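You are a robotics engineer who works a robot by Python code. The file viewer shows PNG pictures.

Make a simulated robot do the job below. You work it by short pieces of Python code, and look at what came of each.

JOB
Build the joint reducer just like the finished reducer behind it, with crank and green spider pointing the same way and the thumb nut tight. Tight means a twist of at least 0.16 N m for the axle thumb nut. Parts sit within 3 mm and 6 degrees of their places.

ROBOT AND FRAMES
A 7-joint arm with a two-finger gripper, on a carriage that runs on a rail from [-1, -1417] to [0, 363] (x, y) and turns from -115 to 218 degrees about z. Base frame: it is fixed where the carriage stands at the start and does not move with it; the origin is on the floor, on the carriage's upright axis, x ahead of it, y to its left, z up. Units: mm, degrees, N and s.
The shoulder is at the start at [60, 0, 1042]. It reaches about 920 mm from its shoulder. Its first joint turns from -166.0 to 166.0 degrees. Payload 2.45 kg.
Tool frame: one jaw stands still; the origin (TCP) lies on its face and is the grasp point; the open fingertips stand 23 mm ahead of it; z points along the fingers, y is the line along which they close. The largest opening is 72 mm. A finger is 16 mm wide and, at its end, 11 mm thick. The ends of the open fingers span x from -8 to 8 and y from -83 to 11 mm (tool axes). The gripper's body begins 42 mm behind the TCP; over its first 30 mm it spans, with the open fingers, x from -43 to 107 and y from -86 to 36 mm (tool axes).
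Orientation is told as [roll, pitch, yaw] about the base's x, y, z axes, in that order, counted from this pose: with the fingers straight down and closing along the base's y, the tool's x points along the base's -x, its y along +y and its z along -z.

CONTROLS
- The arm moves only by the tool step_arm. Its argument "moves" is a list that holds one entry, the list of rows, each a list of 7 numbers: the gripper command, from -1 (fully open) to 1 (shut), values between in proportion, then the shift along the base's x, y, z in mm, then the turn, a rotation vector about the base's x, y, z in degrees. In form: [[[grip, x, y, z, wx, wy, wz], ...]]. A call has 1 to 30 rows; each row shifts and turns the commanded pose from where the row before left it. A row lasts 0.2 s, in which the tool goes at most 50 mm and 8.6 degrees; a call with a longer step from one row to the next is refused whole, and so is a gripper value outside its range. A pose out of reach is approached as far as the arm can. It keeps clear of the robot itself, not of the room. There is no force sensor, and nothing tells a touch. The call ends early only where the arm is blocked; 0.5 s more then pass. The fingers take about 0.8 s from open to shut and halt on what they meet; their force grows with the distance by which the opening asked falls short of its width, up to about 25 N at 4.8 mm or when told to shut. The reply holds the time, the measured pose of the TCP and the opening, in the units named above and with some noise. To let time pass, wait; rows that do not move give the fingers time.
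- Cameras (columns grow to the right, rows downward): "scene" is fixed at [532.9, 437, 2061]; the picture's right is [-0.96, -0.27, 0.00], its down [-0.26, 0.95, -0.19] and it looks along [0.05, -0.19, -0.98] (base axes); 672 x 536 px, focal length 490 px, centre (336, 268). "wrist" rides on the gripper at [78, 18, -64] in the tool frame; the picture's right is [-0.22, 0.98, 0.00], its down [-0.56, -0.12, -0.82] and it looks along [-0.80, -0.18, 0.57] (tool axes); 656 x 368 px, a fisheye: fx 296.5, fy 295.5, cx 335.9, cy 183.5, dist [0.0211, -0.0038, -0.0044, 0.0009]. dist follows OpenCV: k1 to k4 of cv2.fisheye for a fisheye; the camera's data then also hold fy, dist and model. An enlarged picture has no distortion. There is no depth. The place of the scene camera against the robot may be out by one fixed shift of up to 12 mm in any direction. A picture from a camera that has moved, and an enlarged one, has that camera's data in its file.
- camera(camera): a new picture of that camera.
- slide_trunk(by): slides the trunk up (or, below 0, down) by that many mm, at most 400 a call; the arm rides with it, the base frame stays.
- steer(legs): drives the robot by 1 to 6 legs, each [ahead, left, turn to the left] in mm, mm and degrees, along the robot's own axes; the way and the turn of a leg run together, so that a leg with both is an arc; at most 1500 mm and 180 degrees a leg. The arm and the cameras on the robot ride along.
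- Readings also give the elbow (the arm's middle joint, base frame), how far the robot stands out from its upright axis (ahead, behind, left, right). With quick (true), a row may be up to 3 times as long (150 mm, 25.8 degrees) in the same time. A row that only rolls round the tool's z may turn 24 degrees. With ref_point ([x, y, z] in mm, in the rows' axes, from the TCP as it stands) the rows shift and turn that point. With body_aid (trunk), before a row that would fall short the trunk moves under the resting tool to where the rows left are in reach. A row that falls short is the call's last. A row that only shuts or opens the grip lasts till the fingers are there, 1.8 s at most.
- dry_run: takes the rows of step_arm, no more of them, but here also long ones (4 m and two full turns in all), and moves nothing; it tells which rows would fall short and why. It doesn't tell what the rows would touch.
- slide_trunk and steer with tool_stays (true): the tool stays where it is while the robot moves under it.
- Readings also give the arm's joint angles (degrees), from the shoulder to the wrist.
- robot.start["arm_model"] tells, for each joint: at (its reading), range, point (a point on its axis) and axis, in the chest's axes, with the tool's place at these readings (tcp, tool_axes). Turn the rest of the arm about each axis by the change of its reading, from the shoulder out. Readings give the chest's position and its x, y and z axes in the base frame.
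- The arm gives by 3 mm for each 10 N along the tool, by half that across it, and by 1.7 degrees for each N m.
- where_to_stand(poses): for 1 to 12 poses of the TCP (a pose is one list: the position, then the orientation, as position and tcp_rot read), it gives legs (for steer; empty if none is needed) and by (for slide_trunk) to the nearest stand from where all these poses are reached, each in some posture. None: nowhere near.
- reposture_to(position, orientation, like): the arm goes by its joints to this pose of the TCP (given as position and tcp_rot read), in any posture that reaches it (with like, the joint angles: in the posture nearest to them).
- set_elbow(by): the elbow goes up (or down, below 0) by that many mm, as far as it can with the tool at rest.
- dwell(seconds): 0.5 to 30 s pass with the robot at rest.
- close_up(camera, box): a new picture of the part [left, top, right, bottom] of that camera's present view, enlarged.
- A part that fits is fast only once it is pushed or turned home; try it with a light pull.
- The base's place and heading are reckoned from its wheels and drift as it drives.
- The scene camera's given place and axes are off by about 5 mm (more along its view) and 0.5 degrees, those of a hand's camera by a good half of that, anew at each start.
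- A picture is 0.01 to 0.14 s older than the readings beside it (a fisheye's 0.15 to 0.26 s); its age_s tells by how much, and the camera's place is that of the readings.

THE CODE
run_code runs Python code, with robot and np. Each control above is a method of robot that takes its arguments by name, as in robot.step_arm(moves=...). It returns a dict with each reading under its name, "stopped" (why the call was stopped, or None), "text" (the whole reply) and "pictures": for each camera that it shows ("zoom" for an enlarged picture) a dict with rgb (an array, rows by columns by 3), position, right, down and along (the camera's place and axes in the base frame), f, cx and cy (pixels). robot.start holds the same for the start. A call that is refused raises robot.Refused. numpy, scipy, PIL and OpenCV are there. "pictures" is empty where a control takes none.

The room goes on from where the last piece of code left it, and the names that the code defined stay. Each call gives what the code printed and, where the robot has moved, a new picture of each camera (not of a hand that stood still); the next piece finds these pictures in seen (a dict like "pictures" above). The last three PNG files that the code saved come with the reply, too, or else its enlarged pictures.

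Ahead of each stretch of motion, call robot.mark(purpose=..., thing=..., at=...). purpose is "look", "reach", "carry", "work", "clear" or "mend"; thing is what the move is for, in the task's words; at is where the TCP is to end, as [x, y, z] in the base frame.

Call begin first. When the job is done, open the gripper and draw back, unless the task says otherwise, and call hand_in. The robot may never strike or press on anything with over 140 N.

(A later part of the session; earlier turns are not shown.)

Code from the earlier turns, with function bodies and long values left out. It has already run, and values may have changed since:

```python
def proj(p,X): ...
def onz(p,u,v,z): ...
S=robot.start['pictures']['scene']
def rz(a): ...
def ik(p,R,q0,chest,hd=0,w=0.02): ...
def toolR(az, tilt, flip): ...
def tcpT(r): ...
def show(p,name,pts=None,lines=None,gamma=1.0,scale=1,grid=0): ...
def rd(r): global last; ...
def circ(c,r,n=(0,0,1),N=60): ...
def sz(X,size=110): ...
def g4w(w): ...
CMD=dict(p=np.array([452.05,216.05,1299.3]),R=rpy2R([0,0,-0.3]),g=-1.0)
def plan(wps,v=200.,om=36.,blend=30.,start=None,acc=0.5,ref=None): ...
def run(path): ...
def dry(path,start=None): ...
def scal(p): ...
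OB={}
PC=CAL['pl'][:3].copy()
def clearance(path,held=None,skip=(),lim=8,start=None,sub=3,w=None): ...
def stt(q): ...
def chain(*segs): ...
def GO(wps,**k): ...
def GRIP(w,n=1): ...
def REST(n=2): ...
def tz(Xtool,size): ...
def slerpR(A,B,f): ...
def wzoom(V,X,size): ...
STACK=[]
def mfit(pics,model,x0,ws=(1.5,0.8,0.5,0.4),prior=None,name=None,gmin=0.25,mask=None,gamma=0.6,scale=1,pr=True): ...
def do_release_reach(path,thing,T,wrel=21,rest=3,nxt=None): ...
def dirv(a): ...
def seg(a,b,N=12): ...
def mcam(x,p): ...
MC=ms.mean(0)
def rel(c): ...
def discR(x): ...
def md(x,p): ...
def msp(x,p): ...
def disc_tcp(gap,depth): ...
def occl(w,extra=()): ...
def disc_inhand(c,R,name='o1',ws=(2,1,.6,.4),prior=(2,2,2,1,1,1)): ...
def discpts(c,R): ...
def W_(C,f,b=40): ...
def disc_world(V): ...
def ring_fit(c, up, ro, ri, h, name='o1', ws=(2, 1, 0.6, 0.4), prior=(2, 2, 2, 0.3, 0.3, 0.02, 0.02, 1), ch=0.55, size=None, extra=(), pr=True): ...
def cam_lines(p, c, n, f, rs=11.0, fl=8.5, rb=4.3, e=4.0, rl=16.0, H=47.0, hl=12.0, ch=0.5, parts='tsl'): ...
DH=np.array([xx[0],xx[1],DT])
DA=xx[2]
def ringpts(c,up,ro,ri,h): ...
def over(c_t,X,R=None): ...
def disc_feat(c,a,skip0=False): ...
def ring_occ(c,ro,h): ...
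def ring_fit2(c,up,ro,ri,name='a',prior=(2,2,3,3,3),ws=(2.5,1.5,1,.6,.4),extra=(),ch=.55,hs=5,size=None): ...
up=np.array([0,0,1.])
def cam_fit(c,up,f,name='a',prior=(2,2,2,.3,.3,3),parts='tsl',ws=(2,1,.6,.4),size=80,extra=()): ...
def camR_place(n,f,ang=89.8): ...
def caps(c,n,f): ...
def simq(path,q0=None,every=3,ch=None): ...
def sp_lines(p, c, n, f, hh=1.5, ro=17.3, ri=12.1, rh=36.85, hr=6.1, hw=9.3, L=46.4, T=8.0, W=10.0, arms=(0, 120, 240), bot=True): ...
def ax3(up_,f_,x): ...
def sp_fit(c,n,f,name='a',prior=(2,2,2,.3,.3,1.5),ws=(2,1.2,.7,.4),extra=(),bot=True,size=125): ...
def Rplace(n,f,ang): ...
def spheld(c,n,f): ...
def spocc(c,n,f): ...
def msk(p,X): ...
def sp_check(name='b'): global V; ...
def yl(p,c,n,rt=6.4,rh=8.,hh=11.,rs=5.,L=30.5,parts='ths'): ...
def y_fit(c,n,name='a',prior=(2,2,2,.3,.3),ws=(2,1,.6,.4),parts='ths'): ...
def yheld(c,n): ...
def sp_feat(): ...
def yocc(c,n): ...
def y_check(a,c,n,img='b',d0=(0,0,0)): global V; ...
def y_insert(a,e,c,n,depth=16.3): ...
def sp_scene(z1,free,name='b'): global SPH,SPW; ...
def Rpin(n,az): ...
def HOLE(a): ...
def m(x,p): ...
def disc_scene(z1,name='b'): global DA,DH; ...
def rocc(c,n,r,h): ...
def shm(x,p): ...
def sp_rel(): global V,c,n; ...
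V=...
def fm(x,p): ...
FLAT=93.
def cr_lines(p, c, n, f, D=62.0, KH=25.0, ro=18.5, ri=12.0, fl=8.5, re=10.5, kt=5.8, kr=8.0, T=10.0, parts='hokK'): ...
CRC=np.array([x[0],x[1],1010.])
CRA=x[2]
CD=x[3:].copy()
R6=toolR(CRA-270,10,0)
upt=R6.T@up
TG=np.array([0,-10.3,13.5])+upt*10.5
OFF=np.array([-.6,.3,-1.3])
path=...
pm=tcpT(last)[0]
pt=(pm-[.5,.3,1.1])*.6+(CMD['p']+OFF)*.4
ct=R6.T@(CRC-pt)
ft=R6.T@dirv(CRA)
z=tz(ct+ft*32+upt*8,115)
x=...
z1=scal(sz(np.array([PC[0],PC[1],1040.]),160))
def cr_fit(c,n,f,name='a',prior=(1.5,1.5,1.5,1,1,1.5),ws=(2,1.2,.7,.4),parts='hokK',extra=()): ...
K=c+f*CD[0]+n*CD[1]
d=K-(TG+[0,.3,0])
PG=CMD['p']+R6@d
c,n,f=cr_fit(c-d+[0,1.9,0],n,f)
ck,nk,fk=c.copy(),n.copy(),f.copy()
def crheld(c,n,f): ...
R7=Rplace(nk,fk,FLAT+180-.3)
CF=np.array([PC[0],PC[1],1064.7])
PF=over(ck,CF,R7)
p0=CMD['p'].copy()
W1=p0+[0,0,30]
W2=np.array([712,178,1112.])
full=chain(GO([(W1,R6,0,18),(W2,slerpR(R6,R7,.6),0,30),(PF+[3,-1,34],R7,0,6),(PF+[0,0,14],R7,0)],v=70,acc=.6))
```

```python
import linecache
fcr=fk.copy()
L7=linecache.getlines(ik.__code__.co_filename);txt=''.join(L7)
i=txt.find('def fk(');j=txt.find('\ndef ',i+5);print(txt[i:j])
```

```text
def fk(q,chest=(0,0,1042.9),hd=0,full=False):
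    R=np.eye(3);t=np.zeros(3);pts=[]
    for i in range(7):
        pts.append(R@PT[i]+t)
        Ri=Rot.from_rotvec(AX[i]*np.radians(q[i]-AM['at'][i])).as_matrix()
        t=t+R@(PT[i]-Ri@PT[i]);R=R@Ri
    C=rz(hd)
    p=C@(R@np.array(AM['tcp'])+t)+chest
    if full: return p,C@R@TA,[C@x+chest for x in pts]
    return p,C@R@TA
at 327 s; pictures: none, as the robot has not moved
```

```python
exec(txt[i:j])
simq(full,every=5)
robot.mark(purpose='carry',thing='red crank',at=[float(v) for v in PF])
run(chain(GO([(W1,R6,0,18),(W1*.45+W2*.55,slerpR(R6,R7,.33),0)],v=60,acc=.6),REST(2)))
c,n,f=cr_fit(ck,nk,fcr);print(c,CMD['R']@n)
```

```text
[[  0  13  59 -10  47 -10  76 -37   0]
 [  5  13  52  -9  54 -11  77 -40   0]
 [ 10  12  40  -8  73  -9  69 -43   0]
 [ 15  12  36  -7  83  -7  62 -42   0]]
t 329.7 pos [730.8, 170.3, 1092.0] rot [0.2, -10.0, -3.0] w 14.7 q [12.3, 52.1, -9.0, 53.4, -11.0, 77.3, -40.2] chest [0.5, 360.2, 1098.4] stop None
   rows 11 meas-cmd [ 0.51  0.04 -1.08] [ 0.2   0.   -0.01]
fit [ 3.08 54.38 27.84  0.49 -0.12 -0.02] +- [0.09 0.06 0.11 0.12 0.18 0.25] inl 0.80 med 0.069 n 186
[ 3.08 54.38 27.84] [-0.01  0.    1.  ]
at 330 s; pictures: scene, wrist, a.png
```

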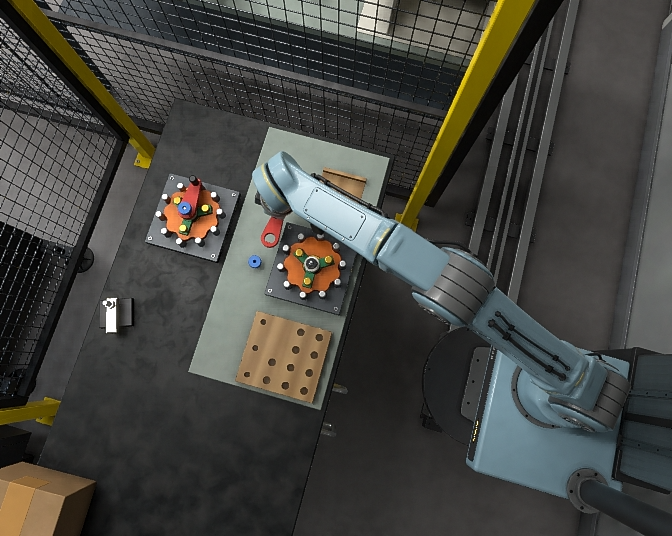

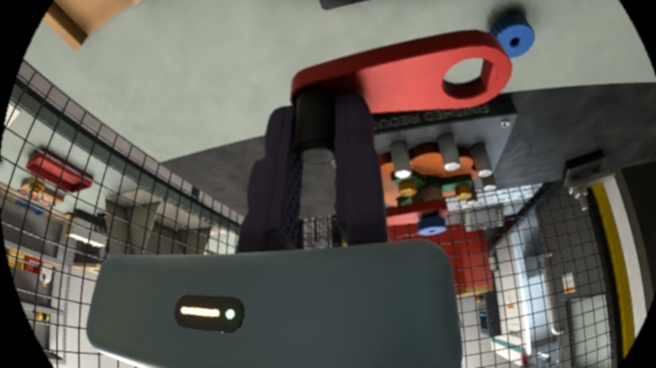

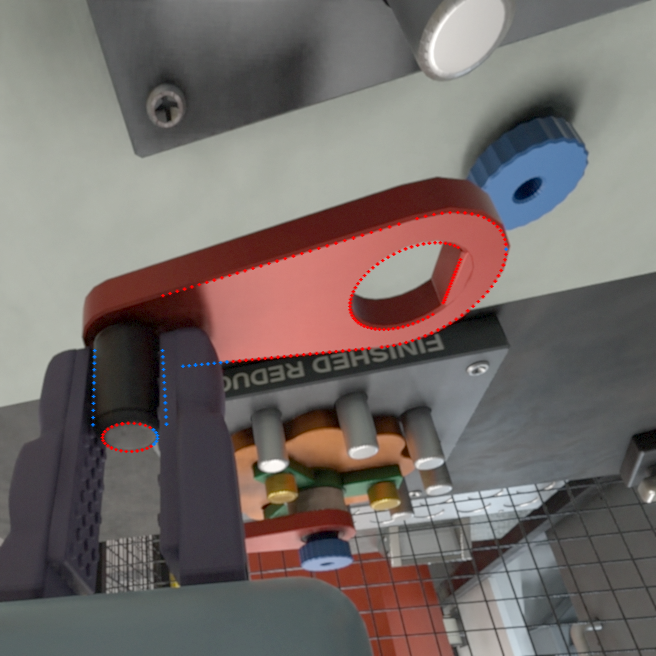

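```python
path=chain(GO([(W2,slerpR(R6,R7,.6),0,30),(PF+[3,-1,34],R7,0,6),(PF+[0,0,14],R7,0)],v=70,acc=.6),REST(3))
clearance(path,held=crheld(ck,nk,fcr),w=16,lim=10)
run(path)
def crocc(c,n,f):
    s=np.cross(n,f);return [('l',c-n*5+s*k*13,c-n*5+f*62+s*k*5,7.5) for k in(-1,1)]+[('l',c-n*5-f*13-s*10,c-n*5-f*13+s*10,7.5),('l',c-n*5+f*16,c-n*5+f*62,8.),('l',c+f*62.5,c+f*62.5+n*20,9.)]
def cr_check(zs=True):
    global c,n,f,V
    c,n,f=cr_fit(ck,nk,fcr,ws=(1.2,.7,.4),prior=(.7,.7,.7,.7,.7,1))
    V=locate6(held=crocc(c,n,f),extra=dict(**disc_feat(DH,DA,True)),skip=('s0','s1','s2','s3','dh0','dh1','dh2'),ws=(2.5,1.5,1,.6,.4),rp=.15)
    Cw=V['p']+V['R']@c;fw=V['R']@f;hd=np.degrees(np.arctan2(fw[1],fw[0]))%360;print('hand cam: hole',Cw,'n',V['R']@n,'heading',hd)
    z=wzoom(V,np.array([PC[0],PC[1],1070.]),50)
    x=mfit(z,lambda x,p:[circ(np.r_[PC[:2],1075.7]+x,2.1,N=24)],[0,0,0],ws=(1.2,.7,.4),prior=(.7,.7,.2),name='b',gamma=.5,gmin=.15)
    z1=scal(sz(Cw,90))
    xs=mfit(z1,lambda x,p:[l for l in cr_lines(p,np.array([x[0],x[1],Cw[2]]),up,dirv(x[2]),*CD,parts='ho')[:3]]+[l[:12] for l in cr_lines(p,np.array([x[0],x[1],Cw[2]]),up,dirv(x[2]),*CD,parts='o')[1:]],[Cw[0],Cw[1],hd],ws=(1.5,1,.6,.4),prior=(2,2,1),name='c',gamma=.7)
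    return Cw,hd,x,xs
Cw,hd,xa,xs=cr_check()
```

```text
clear(15 rows): {'held-camin': (5.0, 11), 'held-axle': (5.8, 10)}
t 332.8 pos [637.1, 197.6, 1108.7] rot [-0.1, -10.1, 2.6] w 14.7 q [10.7, 35.5, -9.1, 83.2, -5.5, 61.4, -43.3] chest [0.5, 360.2, 1098.2] stop None
   rows 15 meas-cmd [-0.21  0.5   0.58] [-0.08 -0.06 -0.07]
fit [ 2.96 54.46 28.1   0.2  -0.2  -0.24] +- [0.09 0.05 0.12 0.15 0.18 0.24] inl 0.81 med 0.106 n 185
fit [-0.21 -0.89 -0.59 -0.01  0.02  0.08] +- [0.14 0.09 0.11 0.05 0.08 0.04] inl 0.77 med 0.054 n 115
    ['h54', 'h90', 'h270', 'q0'] true-cmd [-0.83 -1.1  -1.54] read-true [0.49 0.68 1.84]
hand cam: hole [ 635.98  250.44 1078.29] n [-0.    0.01  1.  ] heading 272.4528955008712
fit [-0.51 -0.13 -0.06] +- [0.16 0.1  0.14] inl 0.92 med 0.048 n 25
fit [635.28 249.54 272.46] +- [0.03 0.03 0.22] inl 0.83 med 0.076 n 133
at 333 s; pictures: scene, wrist, a.png, b.png, c.png
```

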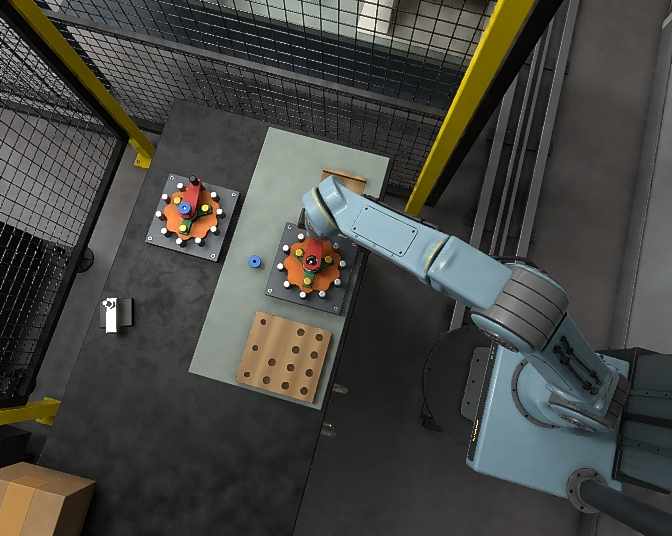

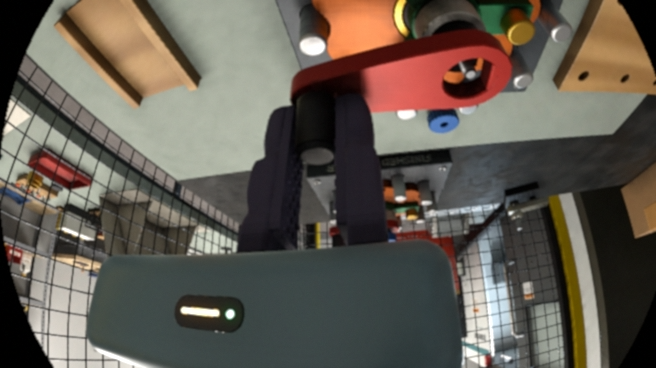

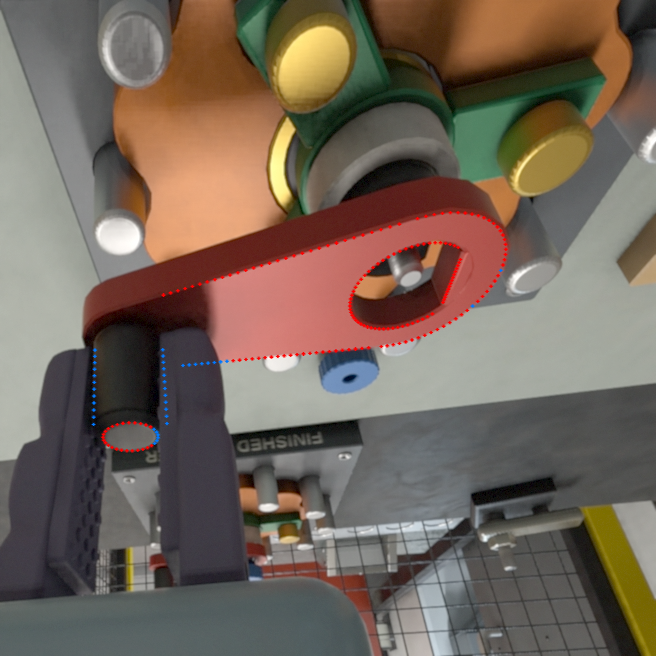

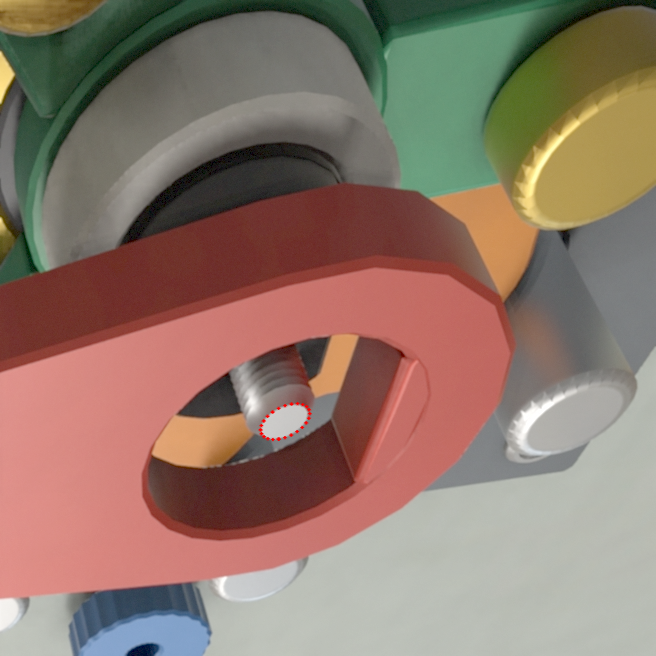

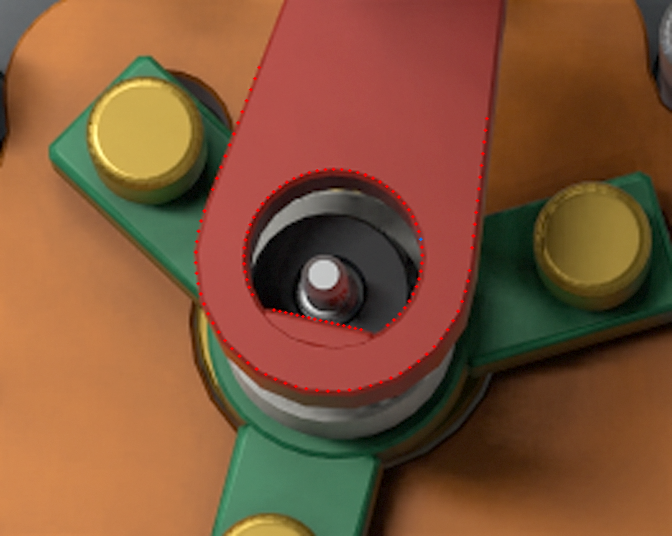

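```python
def cr_tri(Cw,hd,xa):
    z1=scal(sz(np.array([PC[0],PC[1],1074.]),60))
    xt=mfit(z1,lambda x,p:[circ(np.r_[PC[:2]+x,1075.7],2.1,N=24)],[0,0],ws=(1,.6,.4),prior=(1,1),gmin=.15)
    zw=wzoom(V,np.array([PC[0],PC[1],1072.]),55);zw['o']=np.array(xa);z1['o']=np.r_[xt,0]
    x=mfit([zw,z1],lambda x,p:cr_lines(p,x[:3]+p['o'],up,dirv(x[3]),CD[0],CD[1],x[4],x[5],x[6],*CD[5:],parts='ho')[:3],[Cw[0]-.4,Cw[1]-.6,Cw[2]+.5,hd,CD[2],CD[3],CD[4]],ws=(1.2,.8,.5,.35),prior=(2,2,2,.5,.3,.3,.3),name='a',gamma=.6)
    print('hole rel axle',x[:2]-PC[:2],'top z',x[2]);return x
x=cr_tri(Cw,hd,xa)
```

```text
fit [ 0.01 -0.08] +- [0.06 0.07] inl 1.00 med 0.078 n 25
fit [ 635.27  250.01 1079.45  272.41   18.03   11.81    8.67] +- [0.04 0.05 0.06 0.33 0.04 0.03 0.07] inl 0.84 med 0.089 n 199
hole rel axle [-0.81 -1.85] top z 1079.4497805203819
at 333 s; pictures: a.png
```

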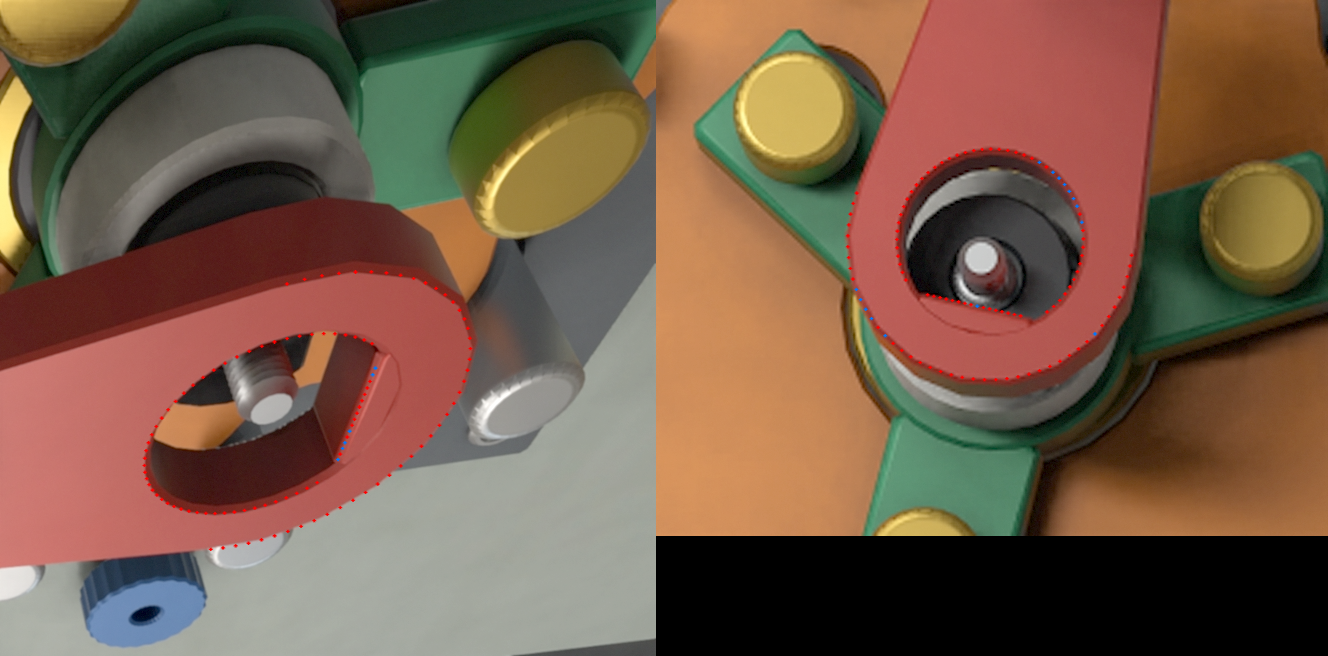

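```python
ckk=V['R'].T@(x[:3]+xa-V['p']);print(ckk)
R8=rz(.5)@CMD['R'];P=CMD['p']+(CMD['R']-R8)@ckk+[.85,1.85,-3.4]
run(chain(GO([(P,R8,0)],v=14,om=5),REST(2)))
def cr_scene(zt,hd):
    z1=scal(sz(np.array([PC[0],PC[1],zt]),70))
    xs=mfit(z1,lambda x,p:cr_lines(p,np.array([x[0],x[1],zt]),up,dirv(x[2]),CD[0],CD[1],18.1,11.82,8.7,*CD[5:],parts='ho')[:3]+[l[:10] for l in cr_lines(p,np.array([x[0],x[1],zt]),up,dirv(x[2]),*CD,parts='o')[1:]],[PC[0],PC[1],hd],ws=(1.5,1,.6,.4),prior=(2,2,1),name='c',gamma=.7)
    return xs
V=locate6(held=crocc(ck,nk,fcr),extra=dict(**disc_feat(DH,DA,True)),skip=('s0','s1','s2','s3','dh0','dh1','dh2'),ws=(2.5,1.5,1,.6,.4),rp=.15)
Cw=V['p']+V['R']@ckk;print(Cw)
xs=cr_scene(Cw[2],273)
```

```text
[ 4.   53.95 26.8 ]
t 334.2 pos [639.1, 199.6, 1104.6] rot [-0.1, -10.2, 3.3] w 14.7 q [10.6, 35.8, -8.9, 83.4, -5.4, 60.9, -43.3] chest [0.4, 360.2, 1098.2] stop None
   rows 6 meas-cmd [ 0.47  0.63 -0.12] [-0.08 -0.16  0.13]
fit [ 0.12 -0.37 -0.67 -0.01 -0.07 -0.03] +- [0.13 0.09 0.12 0.06 0.08 0.05] inl 0.74 med 0.080 n 122
    ['h54', 'h90', 'h270', 'q0'] true-cmd [-0.44 -0.13 -1.86] read-true [0.21 0.62 1.68]
[ 636.05  252.71 1075.68]
fit [636.18 252.67 273.02] +- [0.03 0.04 0.27] inl 0.79 med 0.090 n 129
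at 334 s; pictures: scene, wrist, c.png
```

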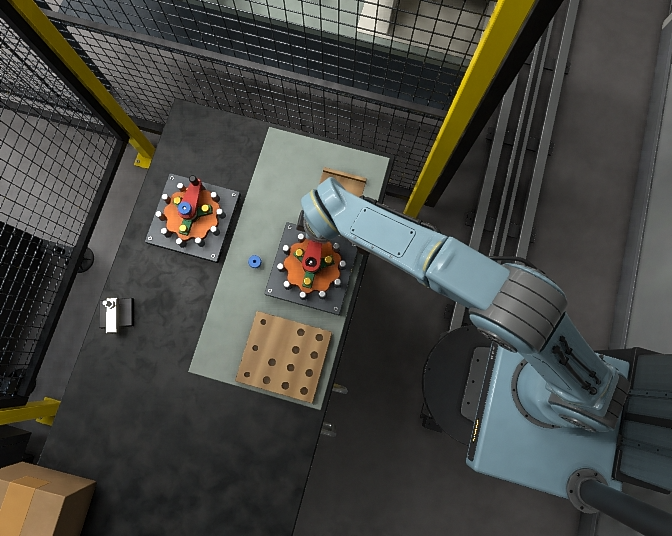

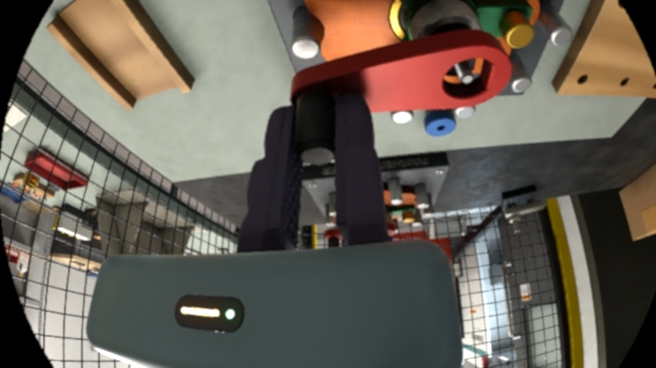

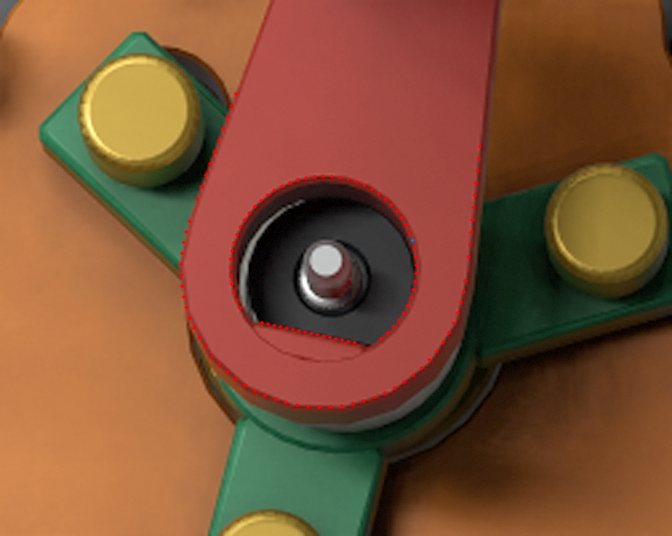

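```python
P=CMD['p']+[-.05,-.8,0]
run(chain(GO([(P+[0,0,-.4],R8,0,.3),(P+[0,0,-6.5],R8,0)],v=12),REST(2)))
c,n,f=cr_fit(ck,nk,fcr,ws=(1.5,1.2,.7,.4),prior=(.7,.7,1,1,1,1))
V=locate6(held=crocc(ck,nk,fcr),extra=dict(**disc_feat(DH,DA,True)),skip=('s0','s1','s2','s3','dh0','dh1','dh2'),ws=(2.5,1.5,1,.6,.4),rp=.15)
Cw=V['p']+V['R']@(ckk+c-ck);print(Cw,V['R']@n)
xs=cr_scene(Cw[2],273)
```

```text
t 335.9 pos [638.5, 198.1, 1099.0] rot [-0.1, -10.2, 3.3] w 14.7 q [10.7, 36.2, -8.8, 83.6, -5.0, 60.1, -43.3] chest [0.5, 360.2, 1098.2] stop None
   rows 8 meas-cmd [-0.08 -0.07  0.78] [-0.08 -0.16  0.13]
fit [ 3.07 54.45 27.91  0.34  0.03  0.01] +- [0.08 0.05 0.11 0.13 0.15 0.21] inl 0.82 med 0.063 n 186
fit [-0.15 -0.38 -0.04 -0.01 -0.09 -0.23] +- [0.12 0.06 0.11 0.04 0.08 0.04] inl 0.78 med 0.105 n 174
    ['h18', 'h54', 'h90', 'h270', 'h342', 'q0', 'd3'] true-cmd [-0.95 -0.68 -0.79] read-true [0.24 0.09 1.48]
[ 635.66  251.38 1070.32] [-0.01  0.    1.  ]
fit [636.5  251.42 273.01] +- [0.03 0.03 0.25] inl 0.82 med 0.073 n 130
at 336 s; pictures: scene, wrist, a.png, c.png
```

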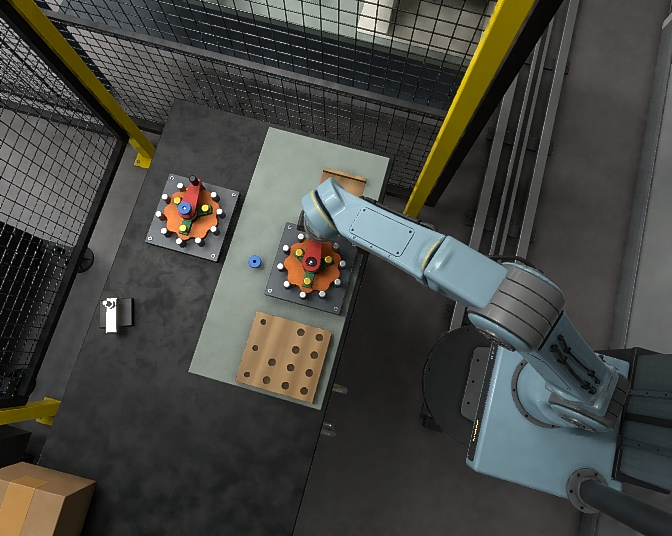

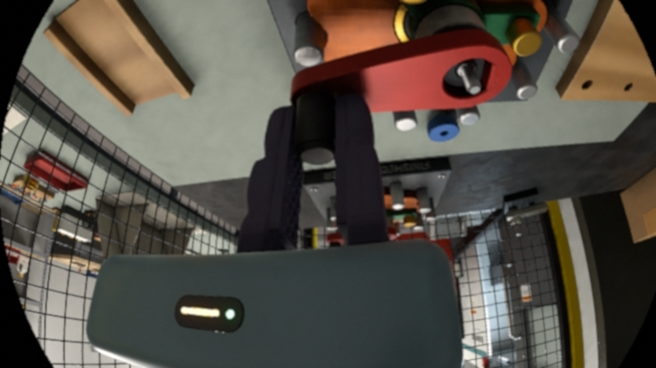

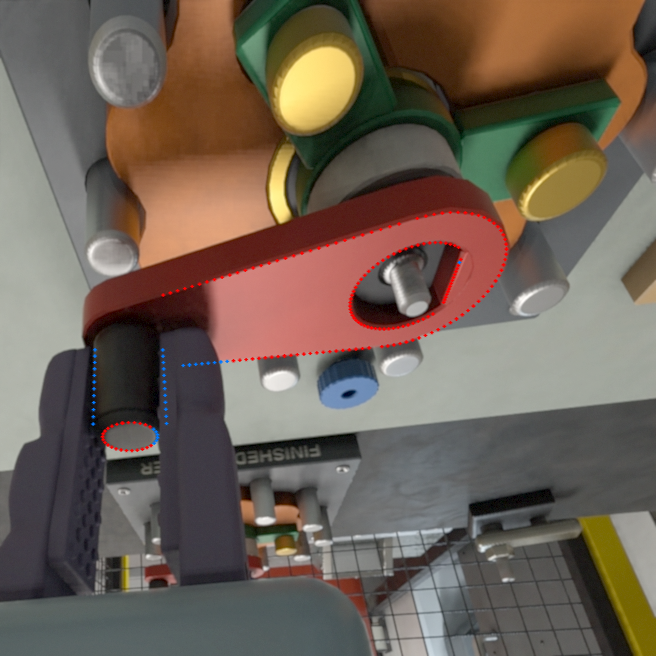

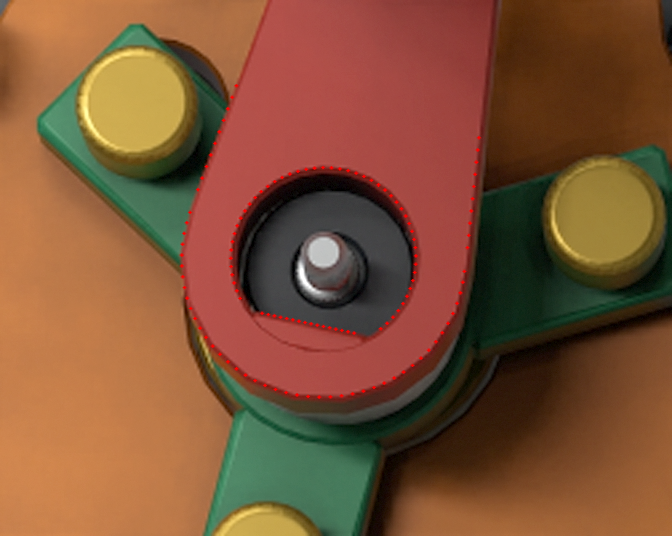

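```python
P1=CMD['p']+[-.15,.2,-5.9];R9=rz(-3.0)@R8;P2=P1+(R8-R9)@ckk+[0,0,-.3]
robot.mark(purpose='work',thing='red crank',at=[float(v) for v in P2])
run(chain(GO([(P1,R8,0,1),(P2,R9,0)],v=12,om=10),REST(2)))
c,n,f=cr_fit(ck,nk,fcr,ws=(1.5,1.2,.7,.4),prior=(.7,.7,1,1,1,1))
V=locate6(held=crocc(ck,nk,fcr),extra=dict(**disc_feat(DH,DA,True)),skip=('s0','s1','s2','s3','dh0','dh1','dh2'),ws=(2.5,1.5,1,.6,.4),rp=.15)
Cw=V['p']+V['R']@(ckk+c-ck);print(Cw,V['R']@n)
xs=cr_scene(Cw[2],270)
z=wzoom(V,np.array([PC[0],PC[1],1060.]),60);show(z,'b',gamma=.5)
```

```text
t 337.8 pos [635.6, 199.7, 1092.5] rot [-0.2, -10.1, 0.2] w 14.7 q [9.9, 36.2, -9.7, 84.9, -4.2, 58.4, -40.1] chest [0.5, 360.2, 1098.2] stop None
   rows 9 meas-cmd [-0.01  1.37  0.48] [-0.19 -0.06  0.01]
fit [ 3.08 54.42 27.99  0.23  0.04  0.11] +- [0.08 0.05 0.11 0.12 0.15 0.22] inl 0.84 med 0.063 n 183
fit [ 0.68 -0.39 -0.52 -0.01 -0.14  0.05] +- [0.1  0.07 0.1  0.05 0.06 0.04] inl 0.75 med 0.112 n 192
    ['h18', 'h54', 'h90', 'h270', 'h342', 'q0', 'd1', 'd3'] true-cmd [ 0.18 -0.03 -1.33] read-true [-0.28  0.75  1.91]
[ 636.38  252.17 1063.46] [-0.01  0.    1.  ]
fit [636.7  252.23 270.24] +- [0.03 0.04 0.26] inl 0.84 med 0.091 n 126
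at 338 s; pictures: scene, wrist, a.png, c.png, b.png
```

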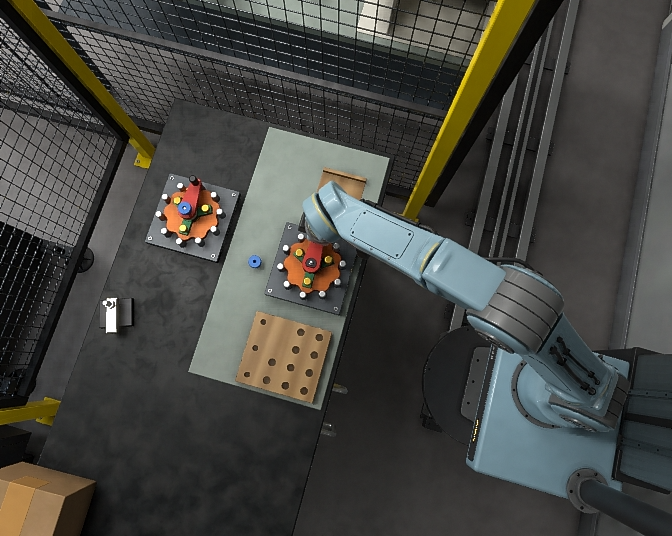

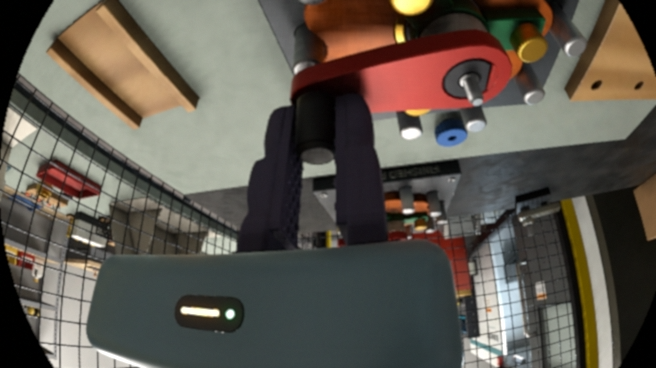

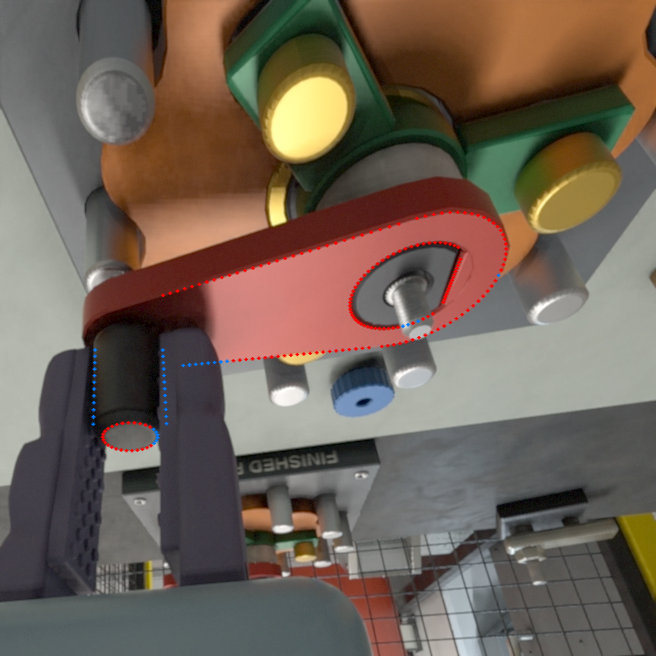

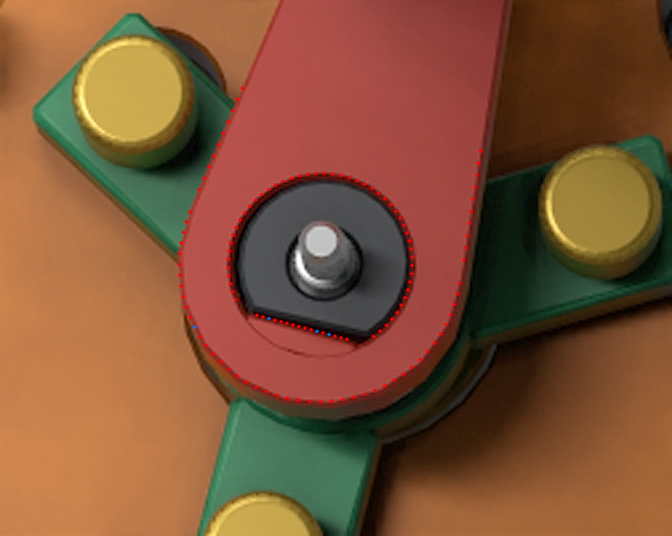

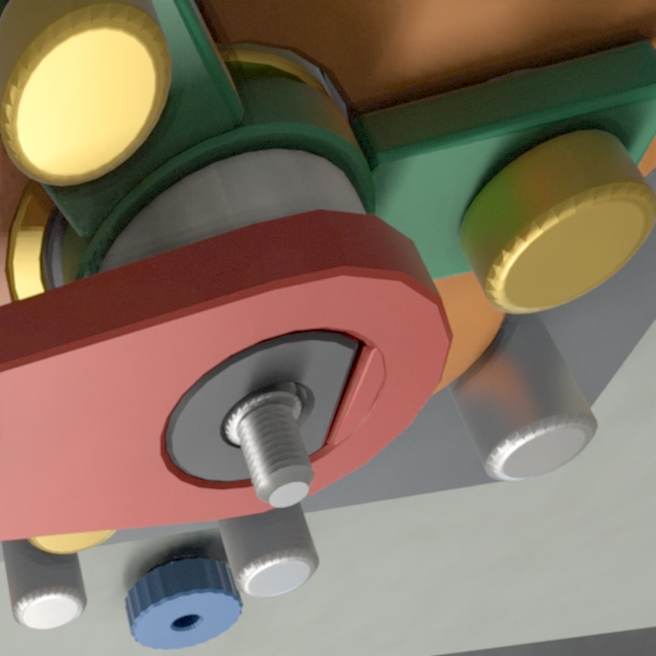

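```python
zn=scal(sz(np.array([760.8,271,1008.]),60));show(zn,'a',gamma=.8)
zm=scal(sz(np.array([MC[0],MC[1],1070.]),60));show(zm,'b',gamma=.8)
print(STACK)
print(robot.start['arm_model'])
print(last['text'])
```

```text
['disc']
{'at': [18.64, 7.99, -1.39, 81.23, -35.65, 110.61, -55.85], 'range': [[-164.0, 164.0], [-84.0, 118.0], [-147.0, 147.0], [2.0, 147.0], [-164.0, 164.0], [-164.0, 164.0], [-172.0, 172.0]], 'point': [[60.0, 0.0, -168.4], [60.0, 0.0, 0.0], [76.0, -5.4, 120.6], [149.0, -31.0, 396.6], [246.0, -66.2, 436.3], [453.1, -141.6, 439.4], [453.1, -141.6, 369.4]], 'axis': [[0.0, 0.0, -1.0], [0.3197, 0.9475, 0.0], [0.1316, -0.0444, 0.9903], [0.3423, 0.9396, -0.0034], [0.9395, -0.3423, 0.0138], [0.7167, 0.4859, -0.5002], [0.0001, -0.0001, -1.0]], 'slides': [False, False, False, False, False, False, False], 'tcp': [453.1, -141.6, 257.8], 'tool_axes': [[-1.0, 0.0001, -0.0001], [0.0001, 1.0, -0.0001], [0.0001, -0.0001, -1.0]]}
t: 337.8
position: [635.6, 199.7, 1092.5]
tcp_rot: [-0.2, -10.1, 0.2]
width: 14.7
joint angles: [9.9, 36.2, -9.7, 84.9, -4.2, 58.4, -40.1]
elbow: [323.3, 304.9, 1402.7]
joints allow a turn about the tool's z of: [300.0, -160.0]
trunk travel left (down, up): [-583.0, 7.0]
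robot x, y, heading: [4.7, 362.7, -0.3]
stands out: [671.0, 228.0, 239.0, 1988.0]
chest position: [0.5, 360.2, 1098.2]
chest axes: [[1.0, -0.0068, 0.0], [0.0068, 1.0, 0.0], [0.0, 0.0, 1.0]]
at 338 s; pictures: a.png, b.png
```

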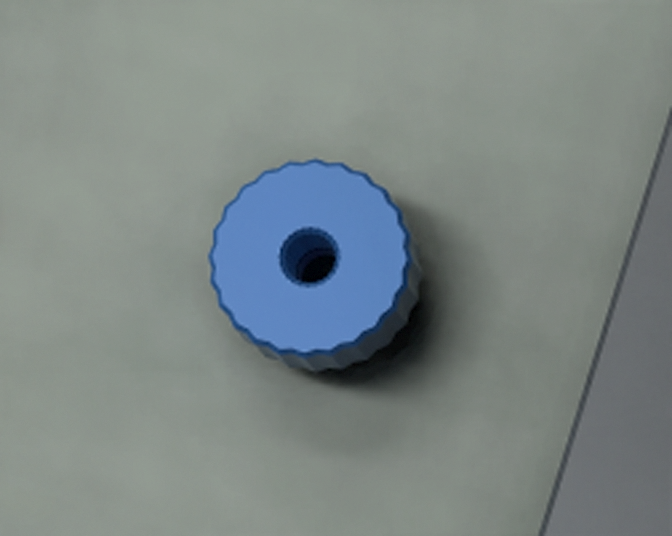

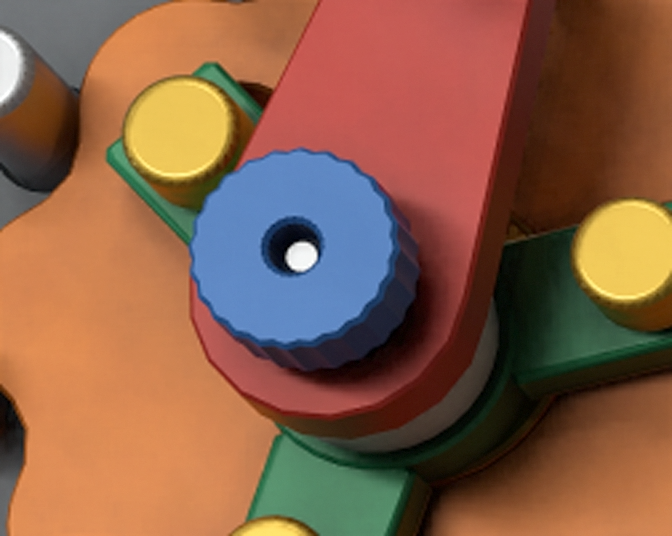

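```python
x=mfit(zn,lambda x,p:[circ([x[0],x[1],1013.],x[2]),circ([x[0],x[1],1013.],x[3],N=30)],[760.8,271,12.5,3.9],ws=(1.5,1,.6,.4),prior=(2,2,1,1),name='a')
NC=np.array([x[0],x[1],1013.])
xm=mfit(zm,lambda q,p:[circ([MC[0],MC[1],q[0]],x[2]),circ([MC[0],MC[1],q[0]],x[3],N=30),circ([MC[0],MC[1],q[1]],2.1,N=20)],[1072.,1070.],ws=(1.5,1,.6,.4),prior=(3,3),name='b');print('model nut top, axle tip above plate',xm-1012.4)
OB['nut']=('c',NC[:2],13.2,1000.,1013.5)
CRW=np.array([636.5,252.1,1064.3]);OB['crankin']=('l',CRW-[0,0,17],CRW+dirv(270.2)*62.5-[0,0,17],17.);OB['knobin']=('c',(CRW+dirv(270.2)*62.5)[:2],8,1064.,1091.)
OB['crankin']=('b',np.array([617.5,178.5,1054.]),np.array([655.5,271,1064.5]))
RN=toolR(90,0,0);TG=np.array([0,-15.,13.6]);OFF=np.array([-.5,0,-1.3])
PG=over(TG,NC,RN);PA=PG+[0,0,19];print(PG)
p0=CMD['p'].copy();R0_=CMD['R'];ey=R0_[:,1]
e0=(p0+ey*1.8+[0,0,.6],R0_,g4w(24))
path=[e0]+plan([(p0+ey*2+[0,0,34],R0_,24,10),(np.array([715,235,1112.]),slerpR(R0_,RN,.6),36,30),(PA+[-2,-4,24],slerpR(R0_,RN,.95),36,12),(PA,RN,36)],v=120,om=40,start=stt(e0),acc=.6)
st=dict(CMD);st['g']=g4w(24)
b=clearance(path+[(PG,RN,g4w(36))],start=st,lim=12);simq(path+[(PG,RN,0)]);dry(path+[(PG,RN,0)])
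```

```text
fit [761.07 270.9   13.13   3.82] +- [0.04 0.04 0.04 0.04] inl 0.77 med 0.110 n 88
fit [1074.88 1070.35] +- [0.09 0.15] inl 0.76 med 0.117 n 112
model nut top, axle tip above plate [62.48 57.95]
[ 746.57  270.9  1027.9 ]
clear(18 rows): {'ffix-knobin': (1.3, 0), 'ffix-nut': (1.3, 17), 'ffix-crankin': (2.2, 0), 'ffix-mat': (3.4, 17), 'fmov-mat': (3.4, 17), 'fmov-crankin': (3.5, 0), 'fmov-knobin': (5.0, 3), 'fmov-nut': (8.3, 17), 'ffix-table': (9.0, 17), 'fmov-table': (9.0, 17)}
[[   0   10   36  -10   85   -4   59  -40    0]
 [   3   10   35  -10   81   -7   65  -43    0]
 [   6   12   41   -4   71  -14   73  -64    0]
 [   9   12   47    1   59  -21   83  -86    0]
 [  12   11   54    4   49  -29   90 -108    0]
 [  15   10   59    6   45  -32   91 -121    0]
 [  17   10   60    7   47  -31   87 -120    0]]
dry: every row is in reach
at 338 s; pictures: scene, wrist, a.png, b.png
```

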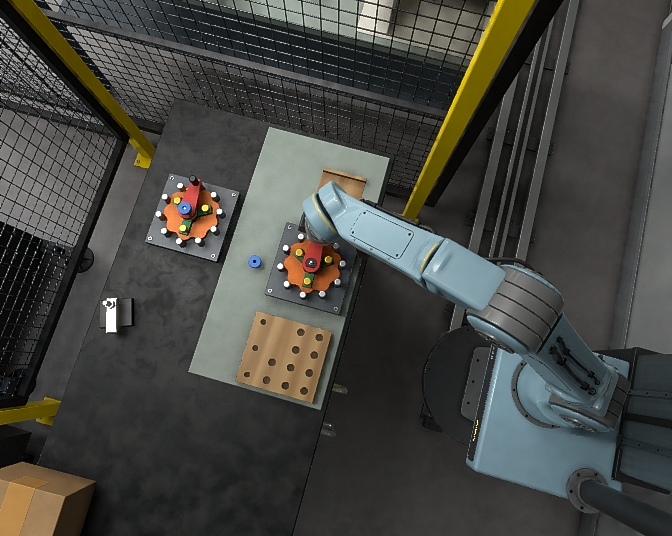

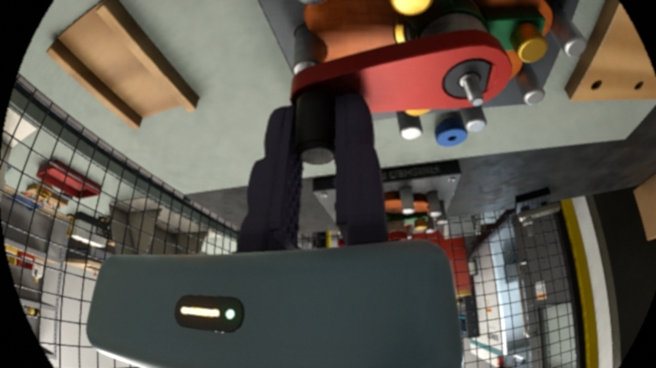

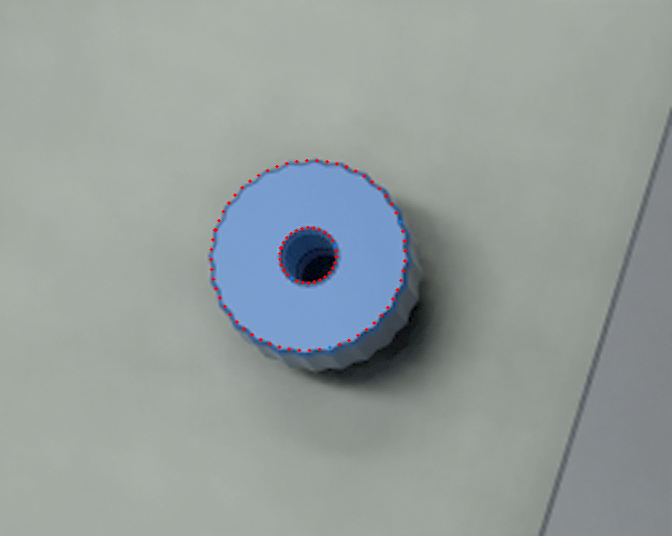

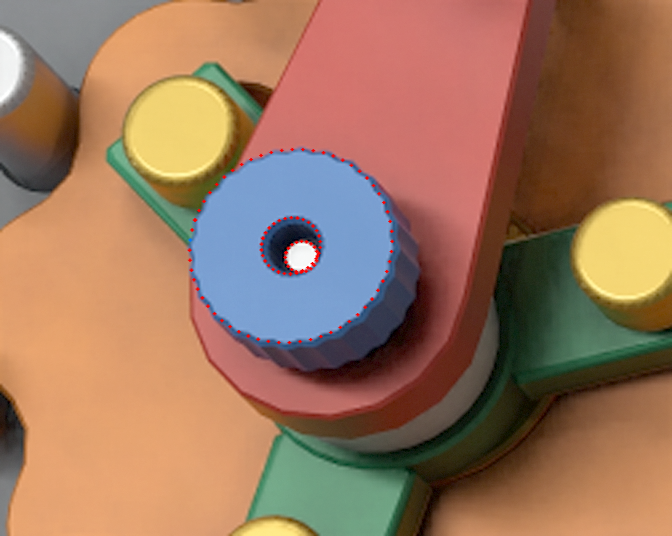

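```python
NC=onz(scal(S),*proj(scal(S),NC)[0],1015.);OB['nut']=('c',NC[:2],13.5,1000.,1015.)
TG=np.array([0,-15.5,12.]);PG=over(TG,NC,RN);PA=PG+[0,0,20]
e0=(p0+ey*1.8+[0,0,.6],R0_,g4w(26))
path=[e0]+plan([(p0+ey*2+[0,0,37],R0_,26,8),(np.array([715,235,1116.]),slerpR(R0_,RN,.6),36,30),(PA+[-2,-4,24],slerpR(R0_,RN,.95),36,12),(PA,RN,36)],v=120,om=40,start=stt(e0),acc=.6)
st=dict(CMD);st['g']=g4w(26)
b=clearance(path+[(PG,RN,g4w(36))],start=st,lim=10)
do_release_reach(path,'red crank',PG,wrel=26,rest=3,nxt='blue thumb nut')
pm=tcpT(last)[0];pt=(pm-[.5,1.5,1.1])*.6+(CMD['p']+OFF)*.4
ct=RN.T@(NC-pt);upt=RN.T@up
z=tz(ct+[0,0,6],48);show(z,'a',gamma=.6,lines=[circ(ct,13.1,upt),circ(ct,3.8,upt)])
z1=scal(sz(np.array([PC[0],PC[1]-15,1050.]),170));show(z1,'b',gamma=.6,lines=cr_lines(z1,np.r_[PC[:2],1064.3],up,dirv(269.8),*CD))
```

```text
clear(18 rows): {'ffix-knobin': (1.3, 0), 'ffix-nut': (1.5, 17), 'ffix-crankin': (2.2, 0), 'ffix-mat': (3.8, 17), 'fmov-mat': (3.8, 17), 'fmov-crankin': (5.1, 0), 'fmov-knobin': (7.1, 3), 'fmov-nut': (7.5, 17), 'ffix-table': (9.4, 17), 'fmov-table': (9.4, 17)}
t 338.4 pos [635.7, 199.7, 1092.6] rot [-0.2, -10.1, 0.2] w 26.0 q [9.9, 36.2, -9.7, 84.9, -4.2, 58.4, -40.1] chest [0.5, 360.2, 1098.2] stop None
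   rows 1 meas-cmd [0.09 1.37 0.58] [-0.19 -0.06  0.01]
t 342.5 pos [746.4, 271.4, 1049.9] rot [-0.1, 0.1, 90.0] w 35.5 q [9.7, 59.0, 7.8, 46.0, -33.3, 89.7, -120.7] chest [0.4, 360.2, 1098.2] stop None
   rows 20 meas-cmd [0.77 0.18 1.6 ] [-0.1 -0.1  0. ]
at 343 s; pictures: scene, wrist, a.png, b.png
```

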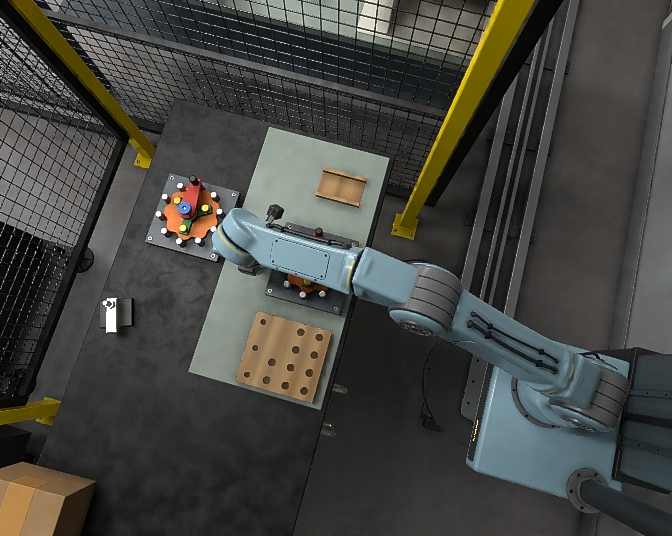

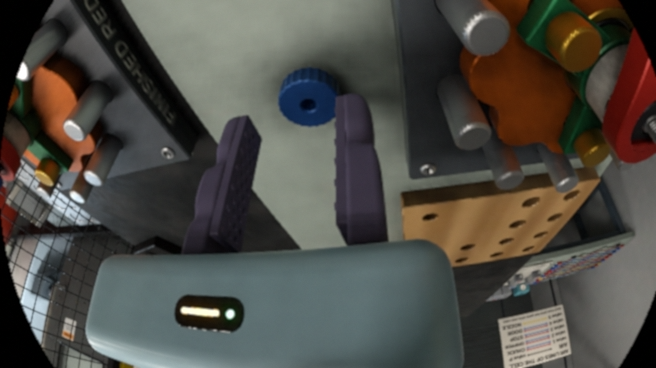

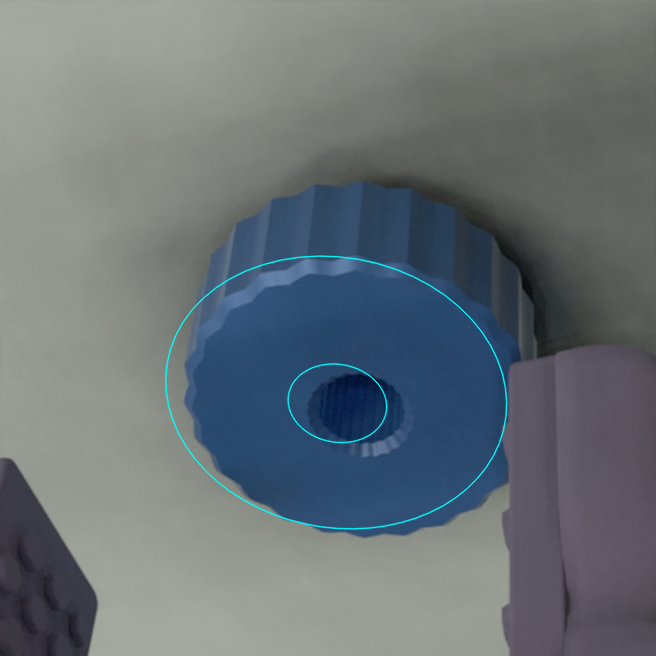

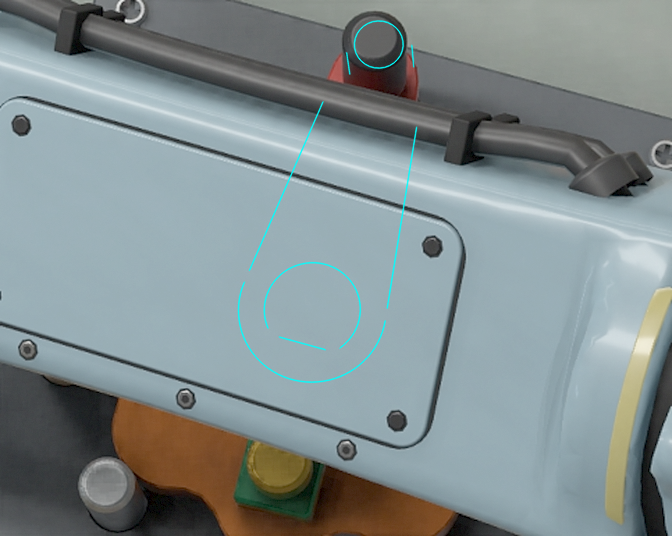

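```python
def nut_lines(p,c,n,ph,r0=13.,a=.3,rb=4.,hw=9.,dr=.5,NF=20,bot=True):
    e1=np.array([1.,0,0]);e1=e1-n*(e1@n);e1/=np.linalg.norm(e1);e2=np.cross(n,e1)
    def rim(C,r,t): 
        u=((t-np.radians(ph))*NF/(2*np.pi))%1;return C+(r+a*(np.abs(u-.5)*4-1))[:,None]*(np.outer(np.cos(t),e1)+np.outer(np.sin(t),e2))
    o=[rim(c,r0,np.linspace(0,2*np.pi,161)),circ(c,rb,n,N=30)]
    d=np.array(p['position'])-c;t0=np.arctan2(d@e2,d@e1)
    if bot:o+=[rim(c-n*hw,r0+dr,t0+np.linspace(-1.15,1.15,60))]
    return o
x0=mfit(z,lambda x,p:nut_lines(p,x[:3],upt,0,13.1,0,3.95,x[3]),np.r_[ct+[-.3,1.6,0],9],ws=(2,1.2,.8),prior=(2,2,1,2))
for NF in(18,20,22,24):
  for ph in(0,.33,.67):
    x=mfit(z,lambda x,p:nut_lines(p,x[:3],upt,x[3],13.05,x[4],x[5],x[6],x[7],NF=NF),np.r_[x0[:3],ph*360/NF,.3,3.95,x0[3],.5],ws=(.8,.5,.3),prior=(2,2,1,5,.1,.3,2,.1))
```

```text
fit [  0.01 -12.7   30.88   8.01] +- [0.11 0.05 0.14 0.08] inl 0.71 med 0.129 n 252
fit [  0.31 -12.59  30.49  -0.     0.16   3.3    8.02   0.48] +- [0.15 0.07 0.2  0.71 0.04 0.04 0.17 0.07] inl 0.82 med 0.100 n 250
fit [  0.21 -12.65  30.61   6.37   0.14   3.3    8.11   0.46] +- [0.15 0.06 0.19 0.82 0.03 0.04 0.17 0.07] inl 0.85 med 0.101 n 252
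fit [  0.33 -12.59  30.46  15.03   0.18   3.3    8.01   0.48] +- [0.15 0.06 0.19 0.6  0.03 0.04 0.16 0.07] inl 0.82 med 0.087 n 249
fit [  0.31 -12.62  30.49  -4.07   0.18   3.3    7.99   0.48] +- [0.15 0.06 0.19 0.54 0.03 0.04 0.16 0.07] inl 0.84 med 0.084 n 251
fit [  0.29 -12.59  30.51  10.98   0.18   3.3    7.93   0.49] +- [0.14 0.06 0.18 0.53 0.03 0.04 0.16 0.07] inl 0.84 med 0.075 n 251
fit [  0.3  -12.59  30.51  12.33   0.18   3.3    7.93   0.5 ] +- [0.14 0.06 0.18 0.49 0.03 0.04 0.16 0.06] inl 0.86 med 0.072 n 249
fit [  0.43 -12.56  30.34  -0.71   0.17   3.29   8.05   0.49] +- [0.14 0.06 0.18 0.52 0.03 0.04 0.15 0.07] inl 0.84 med 0.087 n 250
fit [  0.2  -12.63  30.63   4.69   0.21   3.3    8.12   0.47] +- [0.14 0.06 0.18 0.4  0.03 0.04 0.14 0.06] inl 0.80 med 0.077 n 246
fit [  0.46 -12.57  30.31  14.85   0.17   3.3    8.01   0.49] +- [0.14 0.06 0.18 0.5  0.03 0.04 0.15 0.07] inl 0.84 med 0.087 n 250
fit [  0.48 -12.56  30.3   -0.73   0.23   3.3    8.1    0.45] +- [0.09 0.04 0.12 0.23 0.02 0.04 0.13 0.07] inl 0.95 med 0.023 n 252
fit [  0.42 -12.58  30.38   6.75  -0.13   3.3    8.07   0.46] +- [0.11 0.05 0.15 0.51 0.03 0.04 0.15 0.07] inl 0.95 med 0.051 n 252
fit [  0.48 -12.56  30.3   14.19   0.24   3.3    8.1    0.45] +- [0.09 0.04 0.12 0.23 0.02 0.04 0.13 0.07] inl 0.96 med 0.023 n 252
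at 343 s; pictures: none, as the robot has not moved
```

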